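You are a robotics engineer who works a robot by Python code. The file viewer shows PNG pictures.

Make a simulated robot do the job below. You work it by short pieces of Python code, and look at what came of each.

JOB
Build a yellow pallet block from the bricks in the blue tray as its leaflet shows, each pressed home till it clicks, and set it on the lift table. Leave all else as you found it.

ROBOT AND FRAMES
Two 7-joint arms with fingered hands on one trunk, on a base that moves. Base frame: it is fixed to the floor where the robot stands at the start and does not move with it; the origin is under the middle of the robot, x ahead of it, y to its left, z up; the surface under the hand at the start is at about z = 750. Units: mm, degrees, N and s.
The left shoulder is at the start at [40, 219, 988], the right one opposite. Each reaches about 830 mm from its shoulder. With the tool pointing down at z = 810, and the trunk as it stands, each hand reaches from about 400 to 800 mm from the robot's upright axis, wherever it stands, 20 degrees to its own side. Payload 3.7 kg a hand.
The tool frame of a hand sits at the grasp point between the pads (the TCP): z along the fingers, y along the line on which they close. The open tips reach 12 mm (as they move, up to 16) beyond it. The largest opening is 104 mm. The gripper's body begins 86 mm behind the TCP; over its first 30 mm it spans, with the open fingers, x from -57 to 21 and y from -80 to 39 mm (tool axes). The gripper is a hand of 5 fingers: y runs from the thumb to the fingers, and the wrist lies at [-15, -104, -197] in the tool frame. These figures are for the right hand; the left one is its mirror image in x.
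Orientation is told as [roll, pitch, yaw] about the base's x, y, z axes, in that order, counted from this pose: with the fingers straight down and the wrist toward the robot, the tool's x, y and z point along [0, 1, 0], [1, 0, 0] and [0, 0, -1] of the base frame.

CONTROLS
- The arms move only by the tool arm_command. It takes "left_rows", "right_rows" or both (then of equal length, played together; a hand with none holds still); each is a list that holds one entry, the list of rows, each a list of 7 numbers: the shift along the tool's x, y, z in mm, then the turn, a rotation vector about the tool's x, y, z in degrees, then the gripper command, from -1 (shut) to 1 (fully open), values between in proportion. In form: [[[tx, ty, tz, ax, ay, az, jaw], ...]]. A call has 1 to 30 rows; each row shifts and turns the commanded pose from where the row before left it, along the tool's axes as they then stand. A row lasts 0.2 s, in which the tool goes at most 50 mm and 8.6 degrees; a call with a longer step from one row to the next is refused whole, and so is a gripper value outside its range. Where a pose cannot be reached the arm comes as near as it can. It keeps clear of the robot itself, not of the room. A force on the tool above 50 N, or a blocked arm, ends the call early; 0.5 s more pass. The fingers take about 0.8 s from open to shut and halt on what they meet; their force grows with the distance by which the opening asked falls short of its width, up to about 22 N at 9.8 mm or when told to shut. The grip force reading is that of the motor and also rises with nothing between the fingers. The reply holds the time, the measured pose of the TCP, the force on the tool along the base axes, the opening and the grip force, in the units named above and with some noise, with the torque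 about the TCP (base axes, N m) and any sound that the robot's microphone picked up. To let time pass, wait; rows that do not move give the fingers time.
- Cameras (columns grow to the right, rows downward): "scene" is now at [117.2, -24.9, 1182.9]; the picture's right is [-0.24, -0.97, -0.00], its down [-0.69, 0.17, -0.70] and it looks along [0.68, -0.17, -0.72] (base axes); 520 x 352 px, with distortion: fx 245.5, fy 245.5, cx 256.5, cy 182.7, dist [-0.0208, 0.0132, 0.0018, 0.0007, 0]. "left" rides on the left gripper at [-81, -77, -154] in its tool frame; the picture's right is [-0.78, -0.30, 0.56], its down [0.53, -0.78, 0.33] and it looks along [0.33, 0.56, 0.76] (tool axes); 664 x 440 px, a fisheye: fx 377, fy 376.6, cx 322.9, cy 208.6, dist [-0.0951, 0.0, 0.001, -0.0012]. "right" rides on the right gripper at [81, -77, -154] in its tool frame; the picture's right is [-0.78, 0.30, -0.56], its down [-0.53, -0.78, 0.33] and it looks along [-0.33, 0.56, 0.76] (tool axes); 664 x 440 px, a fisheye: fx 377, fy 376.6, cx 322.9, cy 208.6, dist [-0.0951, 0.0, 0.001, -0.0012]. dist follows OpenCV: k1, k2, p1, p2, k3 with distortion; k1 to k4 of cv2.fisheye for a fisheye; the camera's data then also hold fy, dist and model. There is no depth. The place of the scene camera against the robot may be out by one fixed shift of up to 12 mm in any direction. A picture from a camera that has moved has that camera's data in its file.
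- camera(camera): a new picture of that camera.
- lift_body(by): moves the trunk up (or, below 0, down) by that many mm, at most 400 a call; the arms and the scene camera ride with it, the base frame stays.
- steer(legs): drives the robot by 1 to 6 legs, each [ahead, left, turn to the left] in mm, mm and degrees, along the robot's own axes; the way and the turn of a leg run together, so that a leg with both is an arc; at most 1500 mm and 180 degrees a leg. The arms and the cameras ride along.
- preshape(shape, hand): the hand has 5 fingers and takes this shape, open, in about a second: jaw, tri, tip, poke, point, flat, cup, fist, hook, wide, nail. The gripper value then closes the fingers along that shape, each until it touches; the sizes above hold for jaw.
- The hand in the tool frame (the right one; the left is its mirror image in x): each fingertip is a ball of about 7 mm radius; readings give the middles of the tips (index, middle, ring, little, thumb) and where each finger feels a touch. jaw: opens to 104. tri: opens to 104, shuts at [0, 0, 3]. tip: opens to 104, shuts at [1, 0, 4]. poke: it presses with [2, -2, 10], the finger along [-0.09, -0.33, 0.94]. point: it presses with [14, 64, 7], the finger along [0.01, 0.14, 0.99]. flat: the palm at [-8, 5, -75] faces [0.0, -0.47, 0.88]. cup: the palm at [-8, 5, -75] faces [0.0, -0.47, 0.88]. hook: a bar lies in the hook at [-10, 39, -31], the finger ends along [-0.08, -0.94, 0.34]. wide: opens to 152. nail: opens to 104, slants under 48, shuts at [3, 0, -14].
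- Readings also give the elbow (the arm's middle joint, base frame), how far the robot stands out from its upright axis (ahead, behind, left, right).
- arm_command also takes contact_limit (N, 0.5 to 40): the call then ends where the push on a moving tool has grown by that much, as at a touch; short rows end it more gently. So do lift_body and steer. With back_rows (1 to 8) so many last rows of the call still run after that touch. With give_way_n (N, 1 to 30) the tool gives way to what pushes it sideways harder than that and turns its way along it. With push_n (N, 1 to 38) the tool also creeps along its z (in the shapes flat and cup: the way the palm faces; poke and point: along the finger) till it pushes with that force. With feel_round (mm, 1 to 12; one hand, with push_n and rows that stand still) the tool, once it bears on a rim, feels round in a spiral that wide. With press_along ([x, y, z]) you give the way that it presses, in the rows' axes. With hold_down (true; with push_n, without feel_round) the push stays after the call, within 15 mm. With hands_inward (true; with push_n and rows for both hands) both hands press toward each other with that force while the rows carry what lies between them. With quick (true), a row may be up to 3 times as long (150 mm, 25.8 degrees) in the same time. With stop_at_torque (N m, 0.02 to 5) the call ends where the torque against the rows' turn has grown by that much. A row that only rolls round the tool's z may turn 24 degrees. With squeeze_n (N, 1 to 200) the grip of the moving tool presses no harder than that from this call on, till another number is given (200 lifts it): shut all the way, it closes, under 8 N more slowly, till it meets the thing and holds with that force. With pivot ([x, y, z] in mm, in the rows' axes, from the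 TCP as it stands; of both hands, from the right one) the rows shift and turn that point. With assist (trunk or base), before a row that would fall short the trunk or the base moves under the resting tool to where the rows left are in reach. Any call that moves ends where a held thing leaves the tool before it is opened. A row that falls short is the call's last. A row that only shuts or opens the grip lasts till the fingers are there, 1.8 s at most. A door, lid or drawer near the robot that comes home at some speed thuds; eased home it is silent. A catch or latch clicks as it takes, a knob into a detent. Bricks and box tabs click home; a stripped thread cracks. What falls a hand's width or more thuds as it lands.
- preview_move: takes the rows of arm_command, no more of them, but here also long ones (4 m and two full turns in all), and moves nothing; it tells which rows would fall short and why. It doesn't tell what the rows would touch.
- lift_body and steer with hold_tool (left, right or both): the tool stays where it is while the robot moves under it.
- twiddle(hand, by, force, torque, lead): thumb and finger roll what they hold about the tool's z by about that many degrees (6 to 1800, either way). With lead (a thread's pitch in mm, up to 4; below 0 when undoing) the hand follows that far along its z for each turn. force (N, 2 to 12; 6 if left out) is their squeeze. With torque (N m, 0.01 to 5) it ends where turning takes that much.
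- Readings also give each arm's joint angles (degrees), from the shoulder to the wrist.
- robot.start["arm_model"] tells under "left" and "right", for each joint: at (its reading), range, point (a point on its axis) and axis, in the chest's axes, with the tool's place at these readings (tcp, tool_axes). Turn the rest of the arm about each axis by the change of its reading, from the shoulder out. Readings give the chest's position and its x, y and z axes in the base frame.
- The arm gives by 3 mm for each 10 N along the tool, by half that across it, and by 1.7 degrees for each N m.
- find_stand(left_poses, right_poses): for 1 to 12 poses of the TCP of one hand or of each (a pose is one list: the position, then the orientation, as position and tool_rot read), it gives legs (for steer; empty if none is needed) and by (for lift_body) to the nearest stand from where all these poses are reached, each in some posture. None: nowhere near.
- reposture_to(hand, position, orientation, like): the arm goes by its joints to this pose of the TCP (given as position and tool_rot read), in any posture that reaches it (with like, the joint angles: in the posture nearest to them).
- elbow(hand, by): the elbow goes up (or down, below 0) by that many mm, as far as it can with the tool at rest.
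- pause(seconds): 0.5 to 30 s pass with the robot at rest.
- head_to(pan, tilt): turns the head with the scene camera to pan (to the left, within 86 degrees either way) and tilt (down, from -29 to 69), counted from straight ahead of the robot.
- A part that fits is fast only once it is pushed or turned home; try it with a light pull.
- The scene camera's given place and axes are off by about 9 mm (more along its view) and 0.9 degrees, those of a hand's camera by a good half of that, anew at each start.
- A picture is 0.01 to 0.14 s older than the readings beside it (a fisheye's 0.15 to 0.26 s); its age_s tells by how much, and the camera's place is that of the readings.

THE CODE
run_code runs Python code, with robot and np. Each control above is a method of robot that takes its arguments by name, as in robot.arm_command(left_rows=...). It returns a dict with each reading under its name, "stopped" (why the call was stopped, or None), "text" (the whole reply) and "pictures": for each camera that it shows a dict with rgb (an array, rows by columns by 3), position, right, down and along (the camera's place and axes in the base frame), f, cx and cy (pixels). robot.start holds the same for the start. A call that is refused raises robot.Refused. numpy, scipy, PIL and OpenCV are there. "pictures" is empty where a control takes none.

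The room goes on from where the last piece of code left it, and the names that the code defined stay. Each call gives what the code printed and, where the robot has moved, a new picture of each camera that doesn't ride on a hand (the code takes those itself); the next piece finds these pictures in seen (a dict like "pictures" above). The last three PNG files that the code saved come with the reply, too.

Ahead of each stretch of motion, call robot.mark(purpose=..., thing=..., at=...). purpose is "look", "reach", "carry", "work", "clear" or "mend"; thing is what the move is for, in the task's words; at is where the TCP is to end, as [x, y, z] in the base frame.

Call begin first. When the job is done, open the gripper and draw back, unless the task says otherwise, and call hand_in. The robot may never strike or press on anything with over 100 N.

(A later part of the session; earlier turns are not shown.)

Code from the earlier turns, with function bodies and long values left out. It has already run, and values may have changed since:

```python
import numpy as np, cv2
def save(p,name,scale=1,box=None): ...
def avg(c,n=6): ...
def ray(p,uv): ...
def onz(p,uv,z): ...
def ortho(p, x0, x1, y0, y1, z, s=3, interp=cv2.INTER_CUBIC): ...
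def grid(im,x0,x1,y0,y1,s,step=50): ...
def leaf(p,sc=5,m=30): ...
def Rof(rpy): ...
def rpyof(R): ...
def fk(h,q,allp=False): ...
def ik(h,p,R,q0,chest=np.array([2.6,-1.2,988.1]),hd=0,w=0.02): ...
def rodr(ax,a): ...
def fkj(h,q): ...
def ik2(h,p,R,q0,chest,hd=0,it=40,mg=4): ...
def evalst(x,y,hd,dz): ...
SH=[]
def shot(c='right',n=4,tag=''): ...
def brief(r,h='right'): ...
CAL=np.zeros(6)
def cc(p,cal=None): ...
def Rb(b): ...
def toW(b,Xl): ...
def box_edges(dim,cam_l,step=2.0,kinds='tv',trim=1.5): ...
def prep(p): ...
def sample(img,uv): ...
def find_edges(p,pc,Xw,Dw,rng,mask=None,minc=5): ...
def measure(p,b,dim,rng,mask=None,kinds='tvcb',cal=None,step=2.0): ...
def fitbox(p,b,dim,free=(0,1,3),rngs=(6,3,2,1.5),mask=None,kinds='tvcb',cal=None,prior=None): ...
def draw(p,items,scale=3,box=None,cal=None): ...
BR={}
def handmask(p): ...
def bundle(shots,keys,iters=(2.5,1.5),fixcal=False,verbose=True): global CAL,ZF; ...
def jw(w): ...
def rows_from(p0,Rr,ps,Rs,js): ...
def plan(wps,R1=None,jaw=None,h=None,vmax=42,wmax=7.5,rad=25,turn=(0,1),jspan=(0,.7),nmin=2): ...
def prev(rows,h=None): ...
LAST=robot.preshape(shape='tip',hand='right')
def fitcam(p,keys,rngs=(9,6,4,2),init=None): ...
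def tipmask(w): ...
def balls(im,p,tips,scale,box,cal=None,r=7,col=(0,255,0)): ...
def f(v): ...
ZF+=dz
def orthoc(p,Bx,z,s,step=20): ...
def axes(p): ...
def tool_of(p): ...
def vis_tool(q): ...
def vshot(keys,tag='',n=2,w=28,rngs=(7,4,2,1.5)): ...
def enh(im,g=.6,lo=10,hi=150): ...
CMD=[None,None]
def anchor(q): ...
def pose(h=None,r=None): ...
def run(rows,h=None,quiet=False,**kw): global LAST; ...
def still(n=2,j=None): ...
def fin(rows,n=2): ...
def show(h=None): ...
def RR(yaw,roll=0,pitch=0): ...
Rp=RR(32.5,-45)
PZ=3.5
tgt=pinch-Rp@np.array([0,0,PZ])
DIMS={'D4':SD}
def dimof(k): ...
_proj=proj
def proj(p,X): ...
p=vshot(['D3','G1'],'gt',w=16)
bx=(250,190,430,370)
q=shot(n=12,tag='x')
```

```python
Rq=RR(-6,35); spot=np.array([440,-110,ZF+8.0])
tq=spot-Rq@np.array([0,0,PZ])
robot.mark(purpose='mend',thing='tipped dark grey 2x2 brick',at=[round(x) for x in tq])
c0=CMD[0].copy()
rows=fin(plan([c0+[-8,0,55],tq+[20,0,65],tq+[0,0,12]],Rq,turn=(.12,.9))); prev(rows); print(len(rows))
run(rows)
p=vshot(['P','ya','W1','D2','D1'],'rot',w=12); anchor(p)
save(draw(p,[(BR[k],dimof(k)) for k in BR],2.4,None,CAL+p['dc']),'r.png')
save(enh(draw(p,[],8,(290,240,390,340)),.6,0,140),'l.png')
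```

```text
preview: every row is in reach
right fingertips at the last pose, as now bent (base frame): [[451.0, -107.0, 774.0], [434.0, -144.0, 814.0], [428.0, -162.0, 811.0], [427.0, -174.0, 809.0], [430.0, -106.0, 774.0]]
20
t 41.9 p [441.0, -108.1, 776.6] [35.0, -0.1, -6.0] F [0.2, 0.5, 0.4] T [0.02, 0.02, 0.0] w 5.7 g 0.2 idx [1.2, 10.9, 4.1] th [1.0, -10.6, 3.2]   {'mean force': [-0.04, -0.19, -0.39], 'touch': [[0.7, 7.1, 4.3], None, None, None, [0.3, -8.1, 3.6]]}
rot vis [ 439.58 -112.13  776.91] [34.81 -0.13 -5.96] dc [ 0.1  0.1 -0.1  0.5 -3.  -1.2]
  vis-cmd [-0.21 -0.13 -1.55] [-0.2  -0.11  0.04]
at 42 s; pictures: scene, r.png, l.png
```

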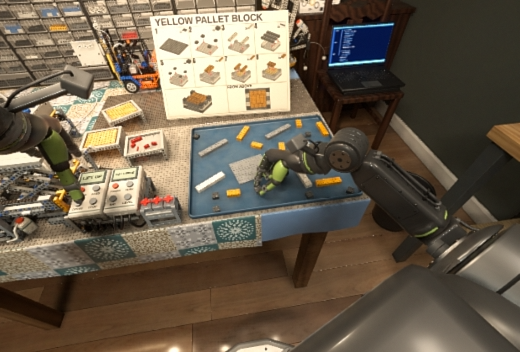

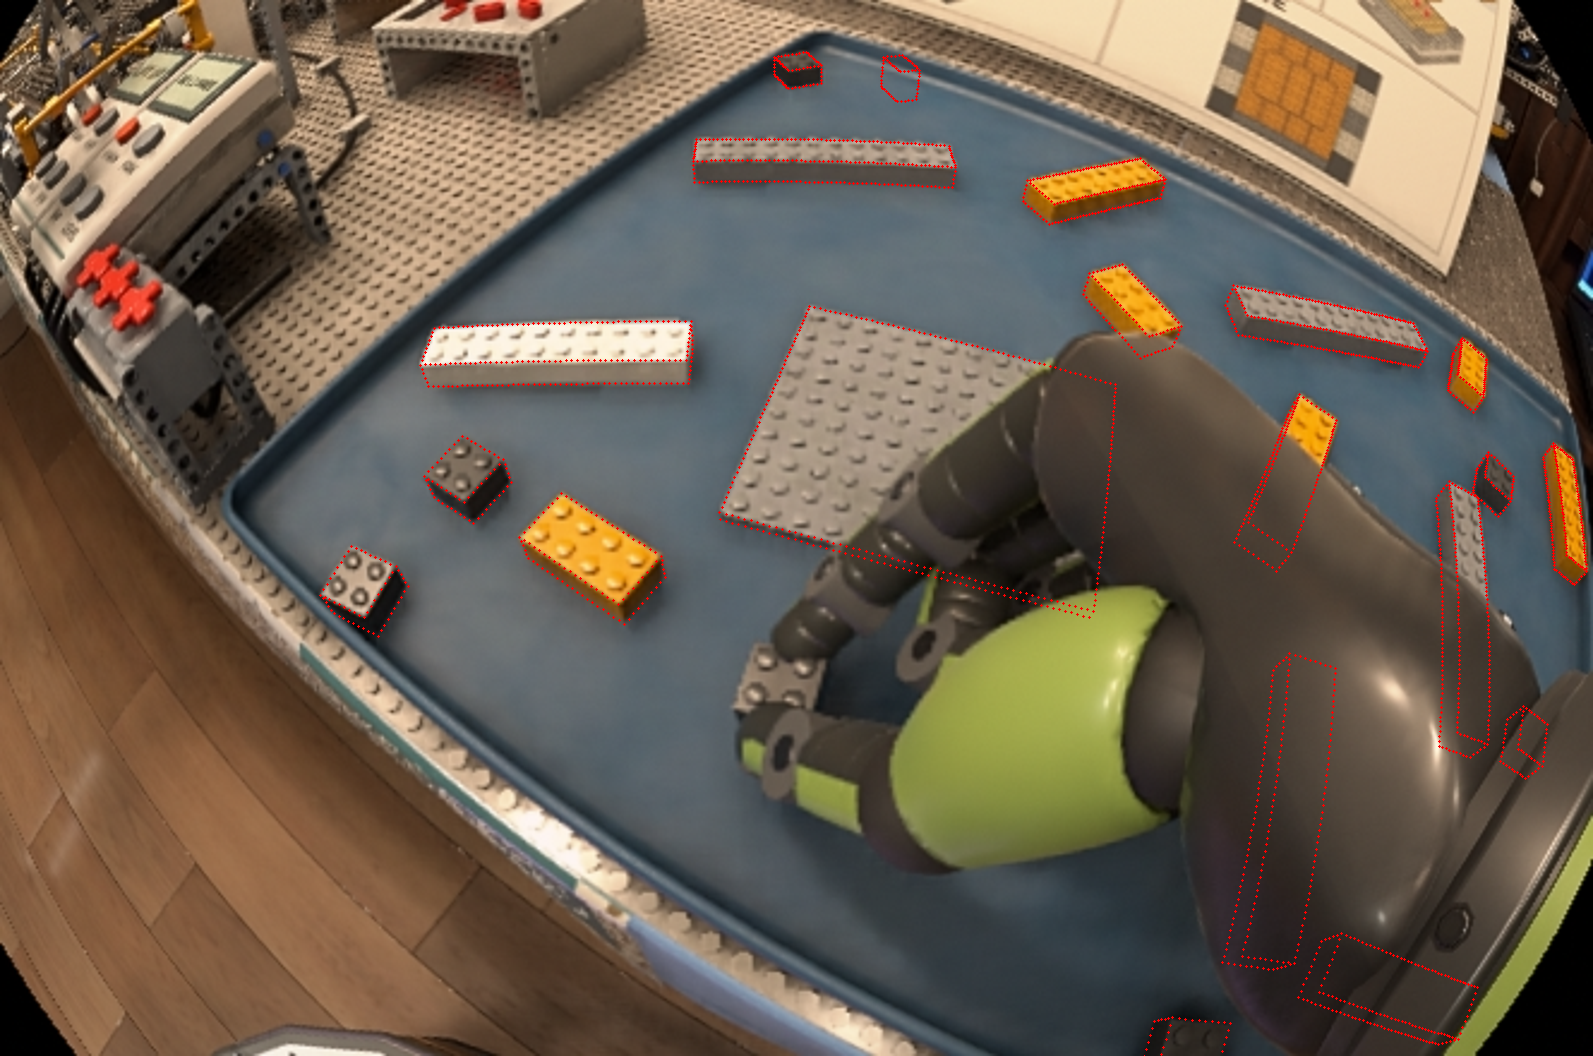

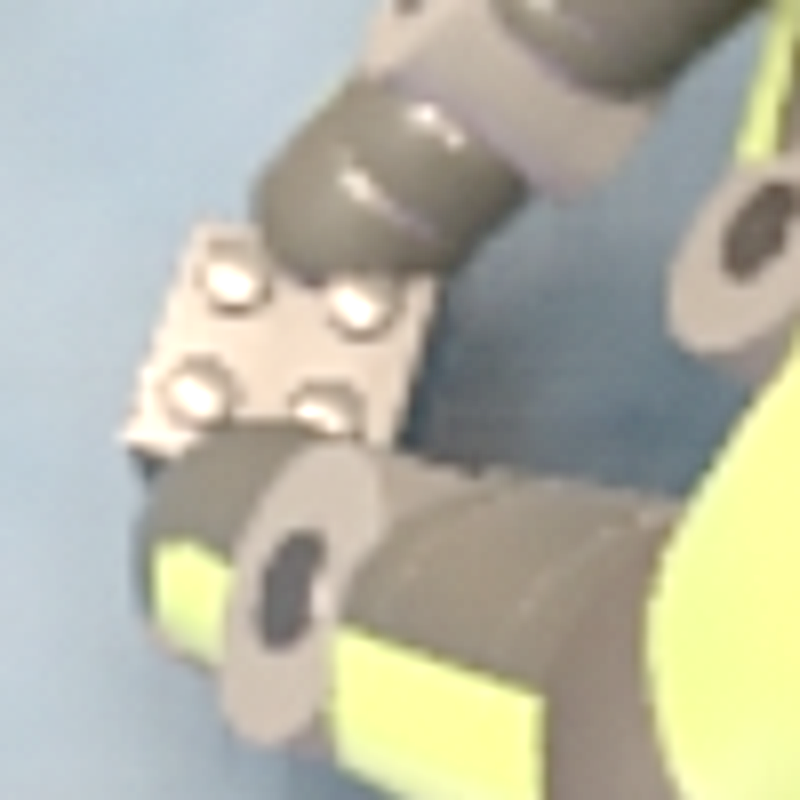

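```python
c0=CMD[0].copy()
run(fin(plan([c0+[0,0,-10]],vmax=5),1))
run(still(2,jw(27)))
pin=CMD[0]+CMD[1]@np.array([0,0,PZ])
run(fin(plan([[pin[0],pin[1]+0.5,ZF+12.1+3]],RR(-6))))
p=vshot(['P','ya','W1','D2','D1'],'up',w=27); anchor(p)
DIMS.pop('D4'); p['mask']=tipmask(27)
b,e,n=fitbox(p,(pin[0],pin[1],ZF,-6),dimof('D4'),cal=CAL+p['dc'],rngs=(6,4,2,1.5)); print(b,e,n)
save(enh(draw(p,[(b,dimof('D4'))],8,(280,220,390,350),CAL+p['dc']),.6,0,140),'l.png')
```

```text
t 43.3 p [439.7, -109.0, 765.8] [34.8, -0.1, -5.9] F [-1.3, -2.7, 4.7] T [-0.04, 0.02, 0.03] w 9.6 g 0.1 idx [0.8, 12.1, 2.9] th [-0.1, -11.6, 3.0]   
t 45.2 p [441.5, -109.0, 767.4] [34.8, -0.1, -5.9] F [-0.1, -0.4, 0.2] T [-0.02, -0.01, 0.0] w 28.3 g 0.0 idx [-0.2, 21.1, 4.2] th [-0.2, -20.3, 3.3]   {'mean force': [0.18, -0.24, 0.68]}
t 47.5 p [441.9, -106.7, 769.8] [0.1, 0.1, -6.1] F [0.7, -0.1, 0.2] T [-0.01, 0.0, 0.01] w 28.2 g 0.2 idx [0.3, 20.4, 3.7] th [-0.2, -20.3, 3.3]   {'mean force': [-0.08, -0.1, 0.2]}
up vis [ 439.74 -109.49  772.14] [ 0.    0.12 -6.15] dc [-0.1  0.1 -0.  -0.2 -1.7 -0.8]
  vis-cmd [-0.05  0.16  1.44] [ 0.01  0.12 -0.15]
[ 4.39912662e+02 -1.11137592e+02  7.55600000e+02  4.94127593e-01] 0.5805360854500511 29
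at 48 s; pictures: scene, l.png
```

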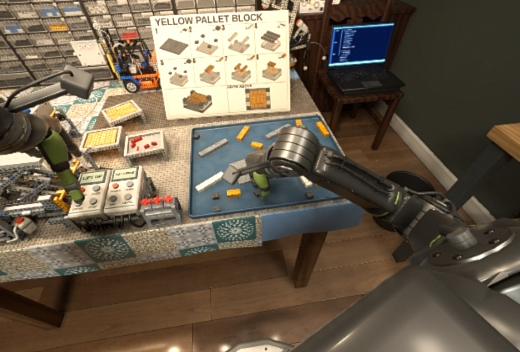

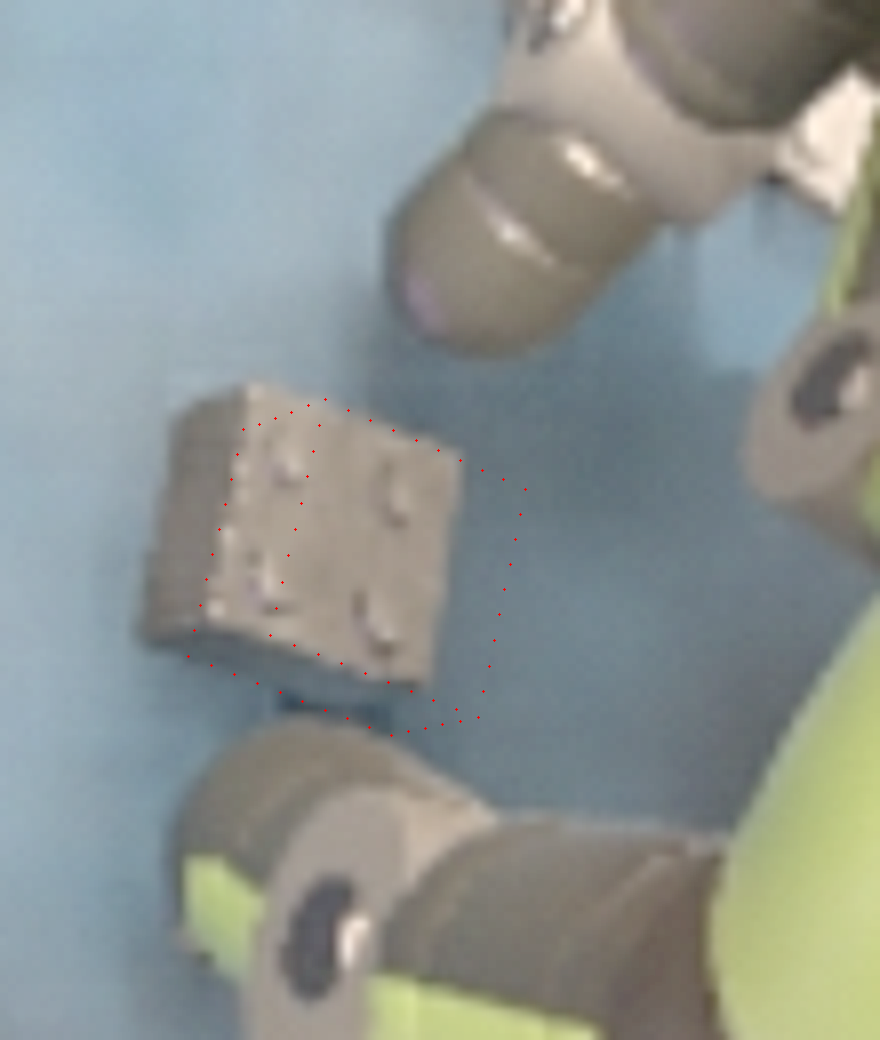

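```python
def grads(p):
    if 'gx' not in p:
        im=cv2.GaussianBlur(prep(p),(0,0),.9); im=np.sqrt(np.clip(im,0,255)+5)*22
        p['gx']=cv2.Sobel(im,cv2.CV_32F,1,0,ksize=3)/8; p['gy']=cv2.Sobel(im,cv2.CV_32F,0,1,ksize=3)/8
    return p['gx'],p['gy']
def coarse(p,b,dim,cal,span=6,aspan=12,step=.6,mask=None,kinds='tvcb'):
    gx,gy=grads(p); pc=cc(p,cal); best=(-1,None)
    d=np.arange(-span,span+.01,step); DX,DY=[a.ravel() for a in np.meshgrid(d,d)]; D=np.c_[DX,DY,0*DX]
    astep=np.degrees(1.2/dim[0])
    for a in np.arange(-aspan,aspan+.01,astep) if aspan>astep else [0]:
        c=np.array(b,float); c[3]+=a; R=Rb(c)
        Xl,Dl,K=box_edges(dim,R.T@(pc['position']-c[:3]),kinds=kinds,step=max(1.5,dim[0]/20))
        X=toW(c,Xl); t=proj(pc,X+Dl@R.T)-proj(pc,X); t/=np.linalg.norm(t,axis=1)[:,None]+1e-9
        uv=proj(pc,X[None]+D[:,None]); GX=sample(gx,uv); GY=sample(gy,uv)
        gn=np.linalg.norm(-GX*t[None,:,1,None]+GY*t[None,:,0,None],axis=2); gt=np.linalg.norm(GX*t[None,:,0,None]+GY*t[None,:,1,None],axis=2)
        sc=np.minimum(np.clip(gn-gt,0,None),14)
        if mask is not None: sc=sc*~mask[np.clip(uv[...,1].round().astype(int),0,439),np.clip(uv[...,0].round().astype(int),0,663)]
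        sc=sc.mean(1); i=sc.argmax()
        if sc[i]>best[0]: c[:2]+=D[i,:2]; best=(sc[i],c)
    return best[1],best[0]
def locate(p,k,b=None,span=5,aspan=8,mask=None):
    b=BR[k] if b is None else b; cal=CAL+p['dc']
    c,s=coarse(p,b,dimof(k),cal,span,aspan,mask=mask)
    c,e,n=fitbox(p,c,dimof(k),cal=cal,rngs=(2,1.5,1.2),mask=mask)
    print(k,'at',c.round(2),'moved',(c-np.array(b,float))[[0,1,3]].round(2),'score %.1f err %.2f n %d'%(s,e,n)); return c
BR['D4']=locate(p,'D4',(pin[0],pin[1],ZF,-6),8,16)
save(enh(draw(p,[(BR['D4'],dimof('D4'))],8,(280,220,390,350),CAL+p['dc']),.6,0,140),'l.png')
```

```text
D4 at [ 439.81 -106.51  755.6     4.43] moved [1.000e-02 3.640e+00 1.043e+01] score 11.0 err 0.18 n 47
at 48 s; pictures: l.png
```

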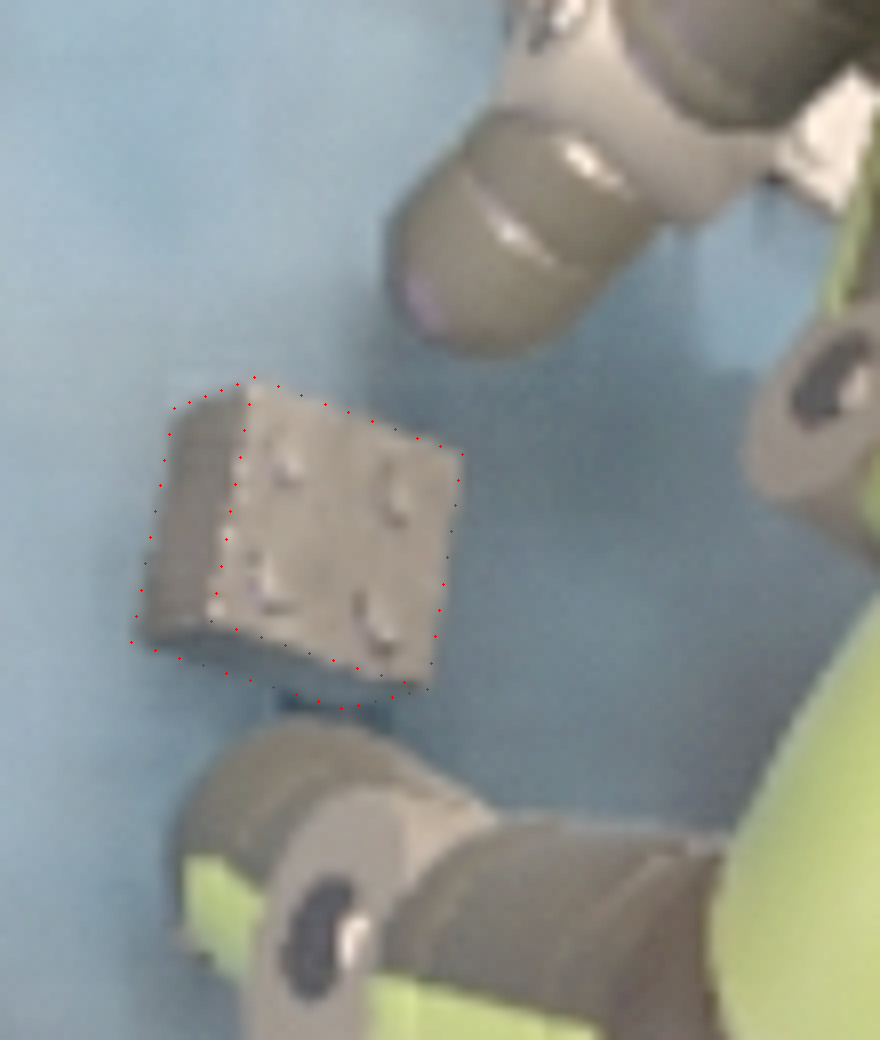

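```python
b=BR['D4']
robot.mark(purpose='reach',thing='dark grey 2x2 brick',at=[round(b[0]),round(b[1]),767])
run(fin(plan([[b[0],b[1],ZF+11.8]],RR(b[3]),vmax=4),1))
run(still(3,-1),squeeze_n=2)
p=vshot(['P','ya','W1','D2','D1'],'g',w=12)
save(enh(draw(p,[(BR['D4'],dimof('D4'))],8,(280,220,390,350),CAL+p['dc']),.6,0,140),'l.png')
```

```text
t 48.4 p [441.0, -103.2, 766.1] [0.3, -0.4, 4.3] F [0.1, -2.8, 6.1] T [-0.15, -0.18, -0.13] w 28.3 g 0.1 idx [1.4, 20.6, 4.0] th [-0.2, -20.3, 3.3]   
t 49.5 p [442.5, -103.3, 766.6] [0.4, -0.5, 4.3] F [0.0, -2.2, 7.9] T [-0.06, -0.14, -0.07] w 4.2 g 1.7 idx [1.7, 9.2, 5.2] th [-0.6, -12.0, 3.3]   {'mean force': [0.42, -3.37, 5.16]}
g vis [ 441.19 -108.1   767.68] [ 0.24 -0.33  4.22] dc [-0.2  0.1 -0.1  1.8 -2.4  0.3]
at 49 s; pictures: scene, l.png
```

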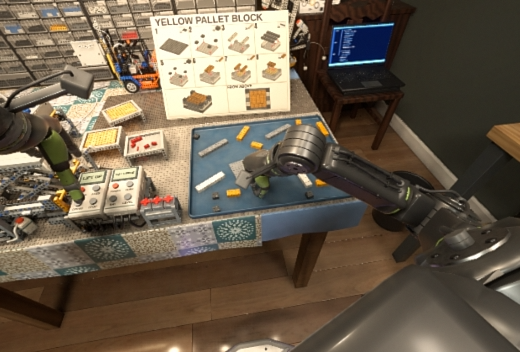

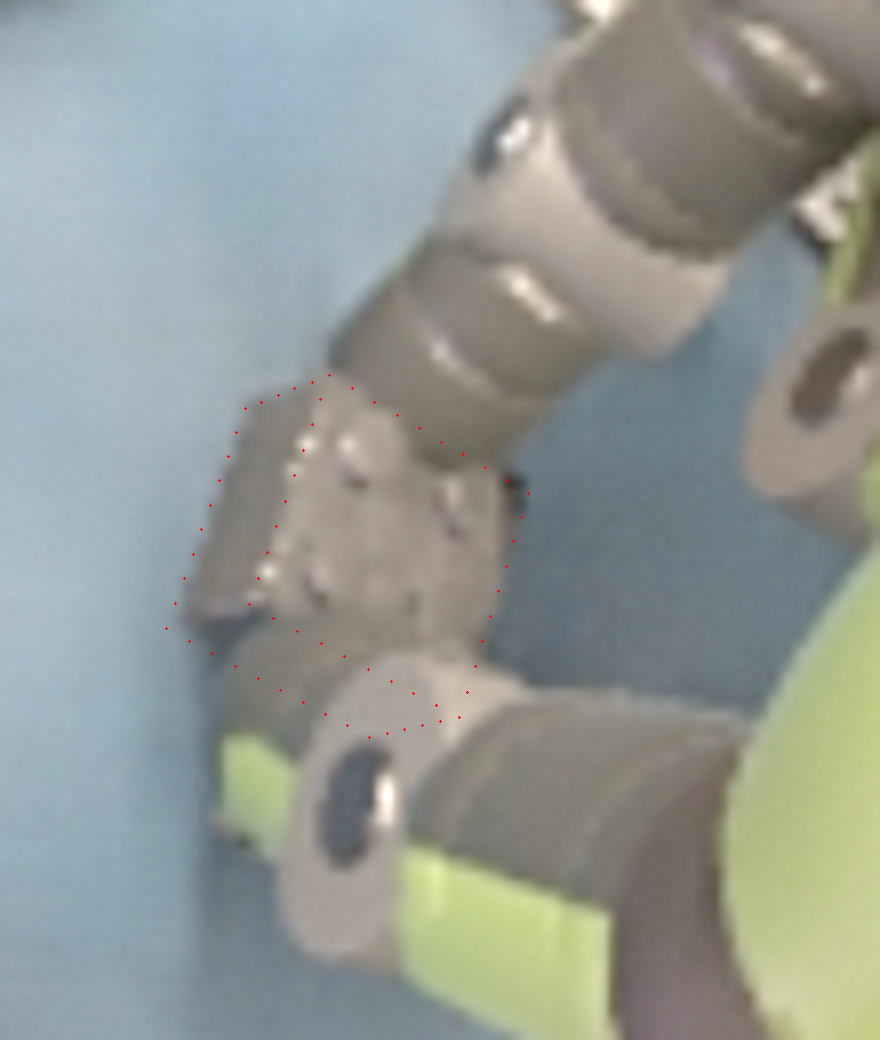

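```python
def slot(a,b,lev,ang=0):
    P=BR['P']; X=toW(P,np.array([a,b,0.])); return np.array([X[0],X[1],ZF+3.2+9.6*lev,P[3]+ang])
T=slot(-32,-40,0); GZ=12.1
robot.mark(purpose='carry',thing='dark grey 2x2 brick',at=[round(T[0]),round(T[1]),round(T[2]+GZ)])
c0=CMD[0].copy()
run(fin(plan([c0+[0,0,30],[T[0],T[1],T[2]+GZ+26],[T[0],T[1],T[2]+GZ+10]],RR(T[3]),rad=12,vmax=25,turn=(.2,.9))))
p=vshot(['P','ya','W1','D2','G1'],'h1',w=12,n=4); anchor(p)
t,R=vis_tool(p); hb=np.array([t[0],t[1],t[2]-GZ,rpyof(R)[2]])
save(draw(p,[(BR[k],dimof(k)) for k in BR if k!='D4'],2.4,None,CAL+p['dc']),'r.png')
save(enh(draw(p,[(hb,dimof('D4')),(T,dimof('D4'),(0,255,0))],8,(280,220,390,350),CAL+p['dc']),.6,0,180),'l.png')
```

```text
t 51.2 p [488.6, -167.2, 777.0] [0.1, -0.1, -6.0] F [-0.4, -0.2, 0.1] T [0.01, -0.02, 0.0] w 1.0 g 1.9 idx [1.3, 7.7, 5.3] th [-0.8, -12.0, 4.6]   {'mean force': [0.04, -0.41, -0.21], 'touch': [[1.7, 6.4, 4.8], None, None, None, [0.9, -9.7, 3.7]]}
h1 vis [ 487.59 -170.88  778.07] [ 0.02  0.08 -6.04] dc [-0.2 -0.  -0.1  0.2 -1.4 -0.2]
  vis-cmd [-0.53 -0.45 -2.83] [0.03 0.07 0.29]
at 51 s; pictures: scene, r.png, l.png
```

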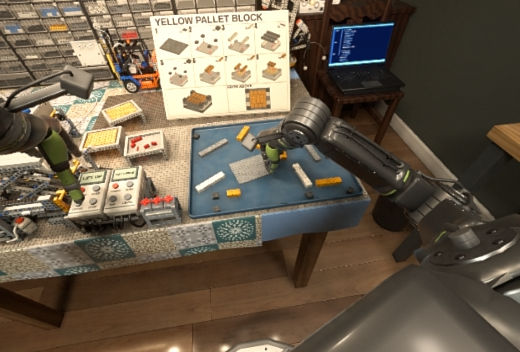

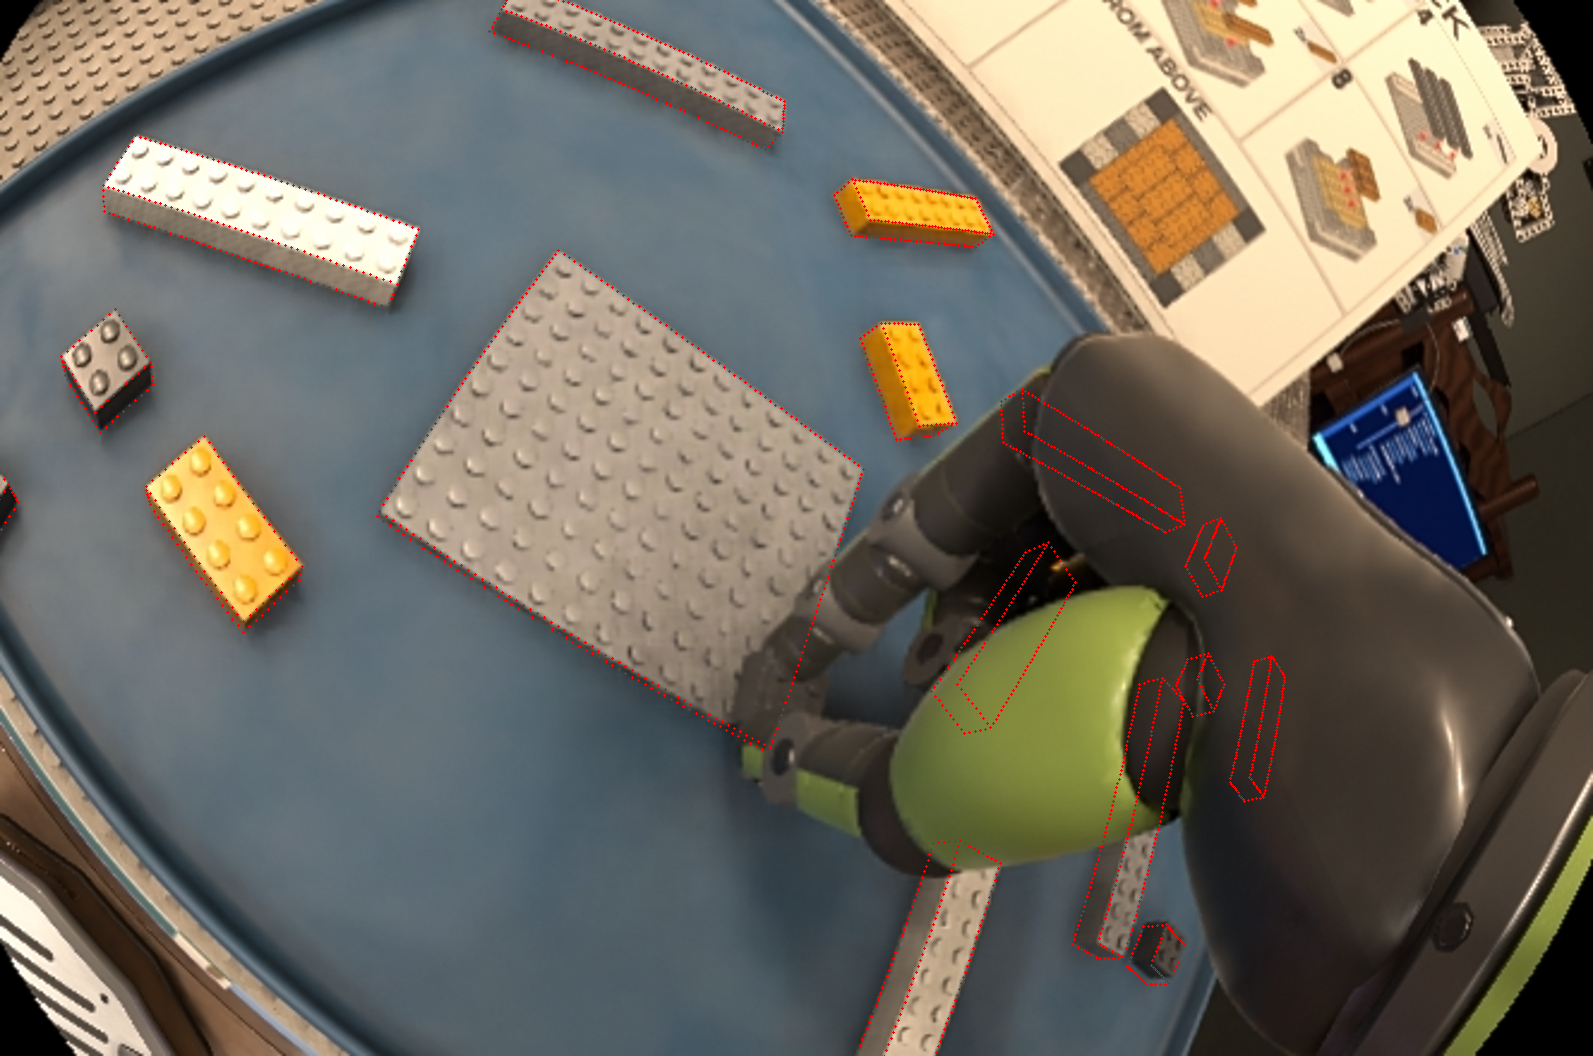

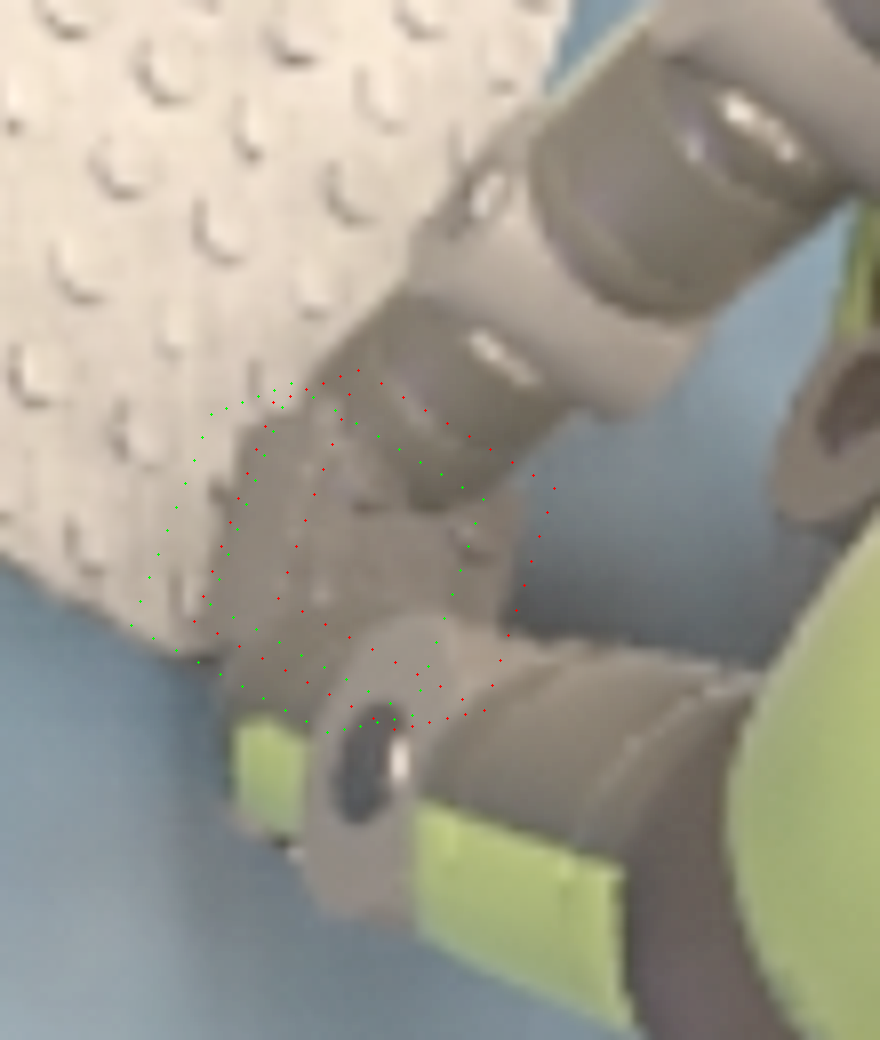

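```python
q=shot(n=16,tag='x'); SH.pop(); q['dc']=p['dc']
def polymask(polys,s=8,o=(280,220)):
    m=np.zeros((440,664),np.uint8)
    for P_ in polys: cv2.fillPoly(m,[np.round(np.array(P_)/s+np.array(o)-.5).astype(np.int32)],1)
    return m>0
FM2=polymask([[(305,385),(400,270),(600,400),(490,495),(440,520),(395,480),(345,405)],[(205,690),(245,635),(320,595),(440,605),(560,630),(760,670),(760,1040),(220,810)]])
res=[]
for dz in (-2,-1,0):
    c,e,n=fitbox(q,(hb[0]-1.2,hb[1]+1.2+dz*.5,hb[2]+dz,hb[3]+7),dimof('D4'),cal=CAL+p['dc'],rngs=(2.5,2,1.5,1.2),mask=FM2); res.append(c)
    print(dz,c.round(2),e,n,'tool',(R.T@(c[:3]-t)).round(2))
bx=(290,250,360,320)
im=draw(q,[],12,bx); im2=draw(q,[(res[1],dimof('D4'))],12,bx,CAL+p['dc'])
save(np.concatenate([enh(im,.9,25,110),enh(im2,.9,25,110)],1),'l.png')
```

```text
-2 [ 4.8682e+02 -1.7105e+02  7.6397e+02  6.3000e-01] 0.1435882709393192 15 tool [-0.25 -0.73 14.1 ]
-1 [ 486.33 -170.48  764.97    0.86] 0.1338944765987325 15 tool [ 0.27 -1.27 13.1 ]
0 [ 485.85 -169.91  765.97    1.69] 0.12256685444019653 16 tool [ 0.79 -1.81 12.1 ]
at 51 s; pictures: l.png
```

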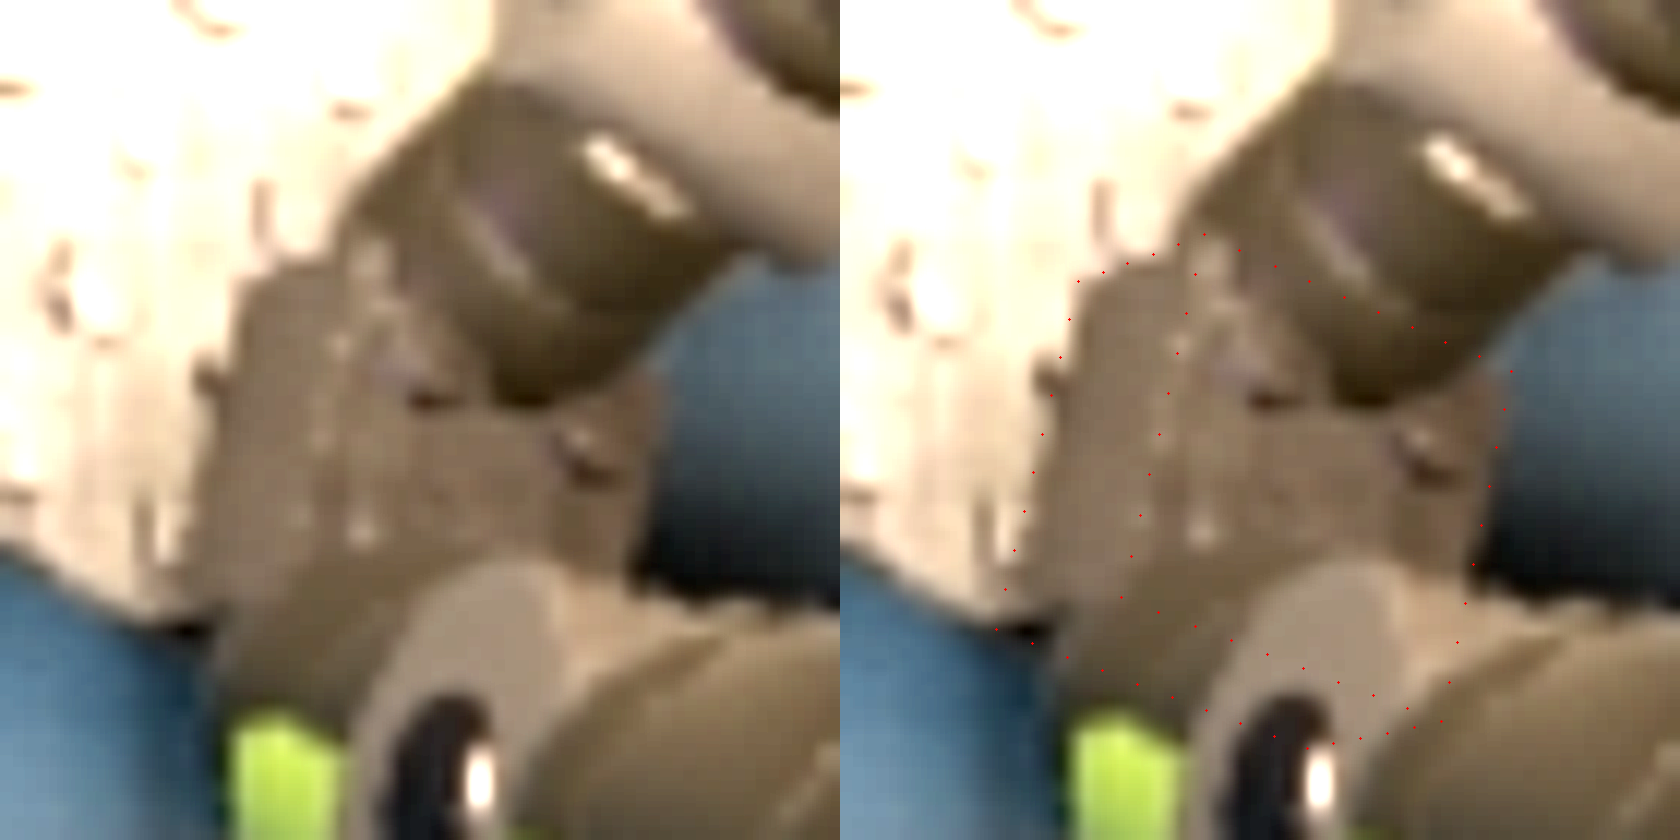

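```python
def held_off(c,q):
    t,R=vis_tool(q); return R.T@(c[:3]-t), c[3]-rpyof(R)[2]
def held_now(q,HO):
    t,R=vis_tool(q); X=t+R@HO[0]; return np.array([*X,rpyof(R)[2]+HO[1]])
def tool_for(T,HO,up=0):
    R=RR(T[3]-HO[1]); return T[:3]+np.array([0,0,up])-R@HO[0],R
HO=held_off(res[1],p); print(HO)
tp,Rt=tool_for(T,HO,2.6)
run(fin(plan([tp],Rt,vmax=3,wmax=4)))
p=vshot(['P','ya','W1','D2','G1'],'h2',w=12,n=12); anchor(p)
hb=held_now(p,HO); c,e,n=fitbox(p,hb,dimof('D4'),cal=CAL+p['dc'],rngs=(2,1.5,1.2),mask=FM2); print('held',c.round(2),'T',T.round(2),held_off(c,p))
im=draw(p,[],12,bx); im2=draw(p,[(c,dimof('D4')),(T+[0,0,1.7,0],dimof('D4'),(0,255,0))],12,bx,CAL+p['dc'])
save(np.concatenate([enh(im,.7,20,170),enh(im2,.7,20,170)],1),'l.png')
```

```text
(array([ 0.26641652, -1.26902698, 13.10179355]), np.float64(6.893382550706573))
t 52.1 p [491.5, -166.2, 773.3] [0.2, -0.1, -13.2] F [-0.6, 0.1, -0.2] T [0.04, 0.02, 0.0] w 0.0 g 2.1 idx [1.3, 7.7, 5.3] th [0.3, -12.5, 4.3]   {'mean force': [-0.01, -0.8, 0.14], 'touch': [[1.0, 5.6, 5.0], None, None, None, [-0.4, -9.7, 3.4]]}
h2 vis [ 490.61 -170.01  775.13] [  0.19   0.09 -13.26] dc [-0.2  0.  -0.1  0.3 -2.5 -0.1]
  vis-cmd [1.32 0.97 0.63] [ 0.2   0.04 -0.04]
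held [ 489.45 -169.36  762.03   -6.59] T [ 488.11 -170.43  758.8    -6.33] (array([ 0.32985018, -1.25859091, 13.10198609]), np.float64(6.668339273782793))
at 52 s; pictures: scene, l.png
```

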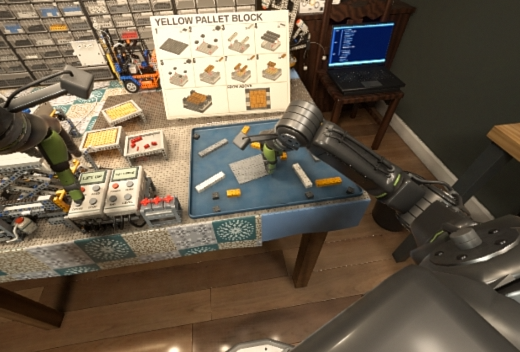

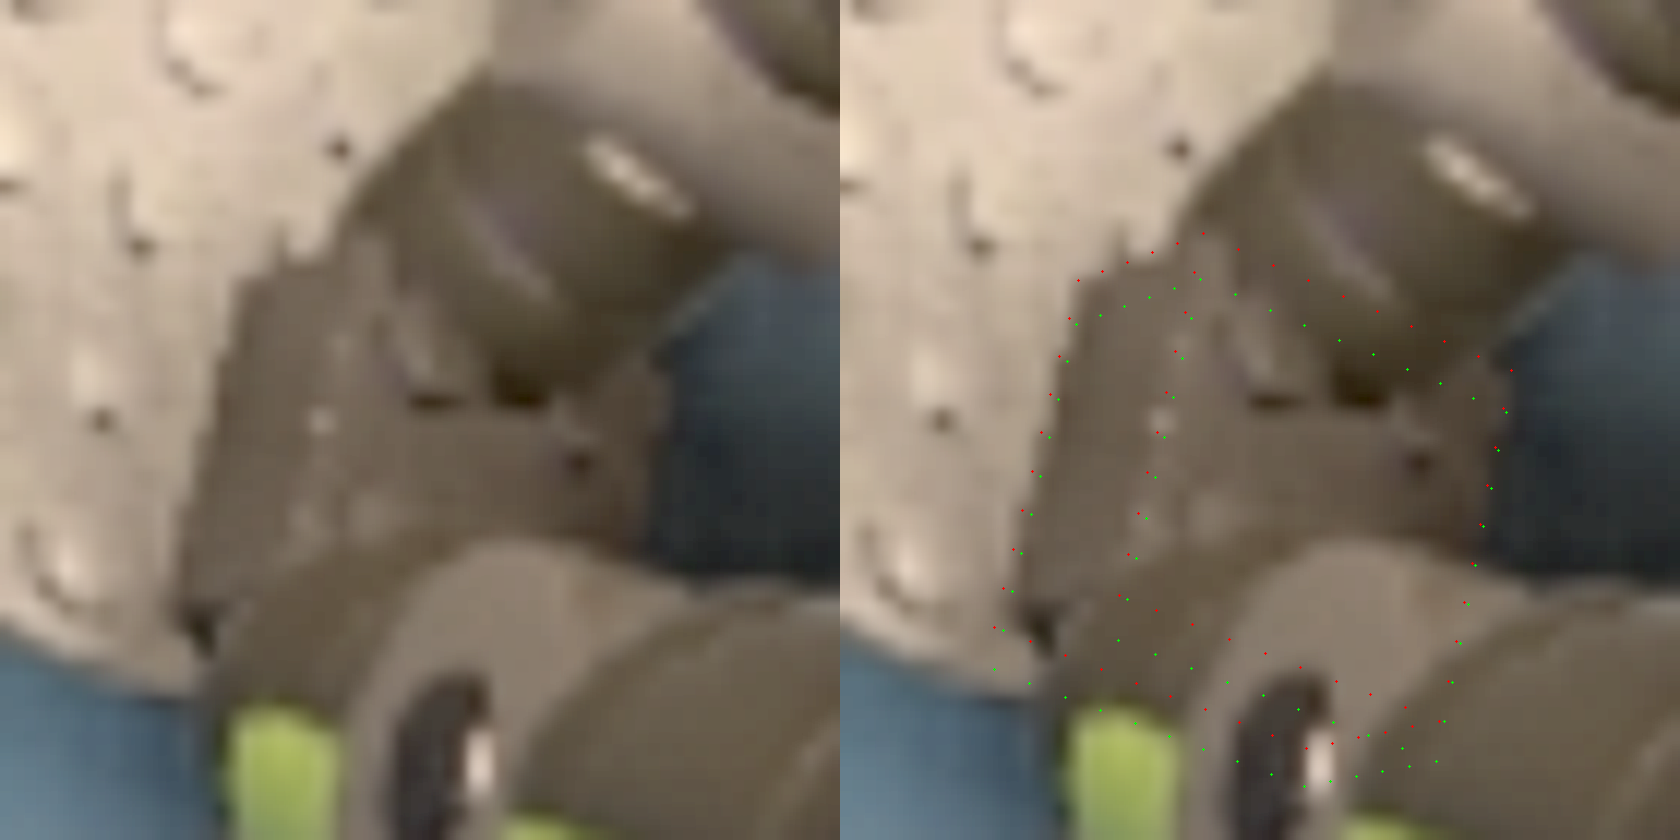

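```python
FM2=polymask([[(325,385),(400,270),(600,400),(490,495),(440,520),(395,480),(355,405)],[(222,690),(255,635),(320,595),(440,595),(560,620),(760,660),(760,1040),(220,810)]])
DD=(15.6,15.6,9.5)
for free,pr in [((0,1,3,5),[0,0,0,.02]),((0,1,3,4,5),[0,0,0,.05,.02])]:
    c6,e,n=fitbox(p,np.r_[c,0,4],DD,free=free,cal=CAL+p['dc'],rngs=(2,1.5,1.2),mask=FM2,prior=np.array(pr)); print(c6.round(2),e,n)
im2=draw(p,[(c6,DD)],12,bx,CAL+p['dc'])
save(np.concatenate([enh(im,.7,20,170),enh(im2,.7,20,170)],1),'l.png')
print(fitbox(p,BR['P'],dimof('P'),free=(0,1,3),cal=CAL+p['dc'],rngs=(2,1.5),mask=p['mask'],kinds='tc'),BR['P'])
print(fitbox(p,BR['P'],dimof('P'),free=(0,1,2,3),cal=CAL+p['dc'],rngs=(2,1.5),mask=p['mask'],kinds='tc'))
```

```text
[ 4.8956e+02 -1.6929e+02  7.6203e+02 -6.8200e+00  0.0000e+00 -1.7000e-01] 0.16640114769993986 20
[ 4.8964e+02 -1.6958e+02  7.6203e+02 -6.5800e+00 -2.3800e+00  2.4000e-01] 0.21037693930647813 21
(array([ 524.32111678, -134.22774065,  755.6       ,   -6.31038652]), np.float64(0.08463692606857812), 133) [ 524.32611265 -134.20402779  755.6          -6.32571172]
(array([ 524.37851887, -134.23402983,  755.50458471,   -6.30158103]), np.float64(0.07587726298462501), 134)
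at 52 s; pictures: l.png
```

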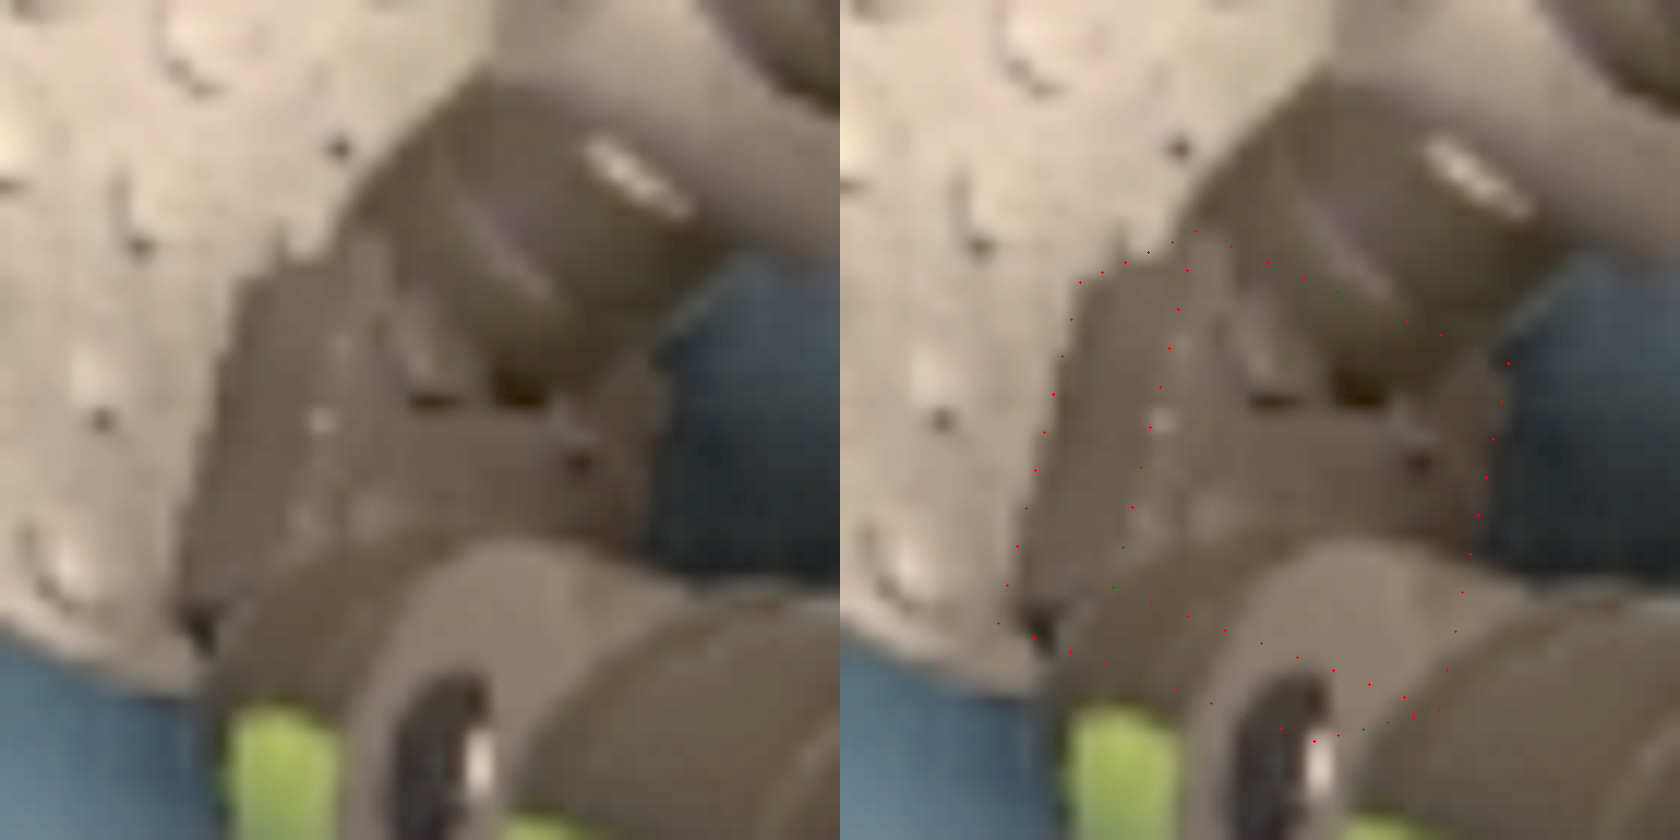

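```python
HO=held_off(c,p)
tp,Rt=tool_for(T,HO,2.6)
run(fin(plan([tp],Rt,vmax=3,wmax=4,nmin=1)))
p=vshot(['P','ya','W1','D2','G1'],'h3',w=12,n=4); anchor(p)
print('err',(held_now(p,HO)-T).round(2))
```

```text
t 52.8 p [490.3, -167.9, 773.0] [0.1, -0.1, -13.1] F [0.5, 0.2, 0.3] T [0.01, 0.01, -0.01] w 0.0 g 2.0 idx [1.3, 7.7, 5.3] th [0.3, -12.5, 4.3]   {'mean force': [0.42, -0.09, -0.13], 'touch': [[1.3, 5.2, 4.9], None, None, None, [0.1, -9.0, 4.0]]}
h3 vis [ 488.35 -171.69  774.54] [  0.09   0.2  -13.18] dc [-0.2  0.1 -0.1  1.1 -1.4  1. ]
  vis-cmd [-0.92 -0.66  0.04] [ 0.14  0.17 -0.18]
err [-0.96 -0.62  2.64 -0.18]
at 53 s; pictures: scene
```

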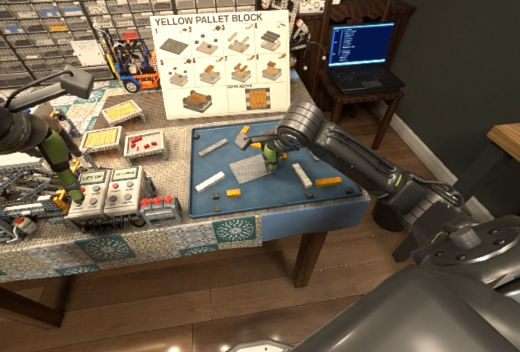

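```python
LAST=robot.pause(seconds=0.6); show()
p=vshot(['P','ya','W1','D2','G1'],'h4',w=12,n=4); anchor(p)
print('err',(held_now(p,HO)-T).round(2))
```

```text
t 53.4 p [490.5, -168.0, 773.1] [0.1, -0.1, -13.1] F [-0.4, -0.1, -0.4] T [0.01, 0.0, 0.0] w 0.0 g 1.6 idx [1.3, 7.7, 5.3] th [0.3, -12.5, 4.3]   {'mean force': [-0.19, -0.06, -0.13], 'touch': [[1.3, 6.8, 5.1], None, None, None, [-0.4, -9.1, 4.6]]}
h4 vis [ 488.39 -171.81  774.6 ] [  0.09   0.19 -13.15] dc [-0.2  0.1 -0.1  1.1 -1.3  1. ]
  vis-cmd [ 0.04 -0.11  0.06] [-0.01 -0.01  0.03]
err [-0.91 -0.74  2.7  -0.16]
at 53 s; pictures: scene
```

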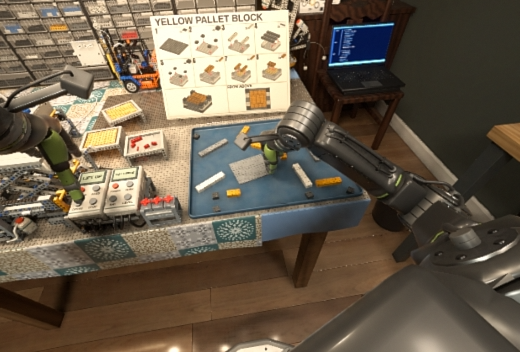

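```python
tp,Rt=tool_for(T,HO,2.3)
run(fin(plan([tp],Rt,vmax=3,wmax=4,nmin=1),1),quiet=True)
robot.mark(purpose='work',thing='dark grey 2x2 brick',at=[round(x) for x in tool_for(T,HO,0)[0]])
run(still(6),push_n=4); print(LAST['text'].split('head pan')[1])
p=vshot(['P','ya','W1','D2','G1'],'p1',w=12,n=8)
print('err',(held_now(p,HO)-T).round(2))
im=draw(p,[],12,bx); im2=draw(p,[(T,DD,(0,255,0))],12,bx,CAL+p['dc'])
save(np.concatenate([enh(im,.7,20,170),enh(im2,.7,20,170)],1),'l.png')
```

```text
t 55.5 p [491.8, -166.2, 769.8] [0.1, -0.6, -13.1] F [1.4, -1.0, 5.3] T [-0.09, -0.11, -0.05] w 0.8 g 1.9 idx [1.3, 7.7, 5.3] th [0.1, -11.9, 3.2]   {'mean force': [0.09, -0.77, 2.81]}
, tilt: [-30.0, 48.1]
p1 vis [ 490.42 -171.01  771.66] [ -0.02  -0.4  -13.2 ] dc [-0.2  0.1 -0.2  1.6 -1.8  2. ]
err [ 1.24  0.01 -0.25 -0.2 ]
at 56 s; pictures: scene, l.png
```

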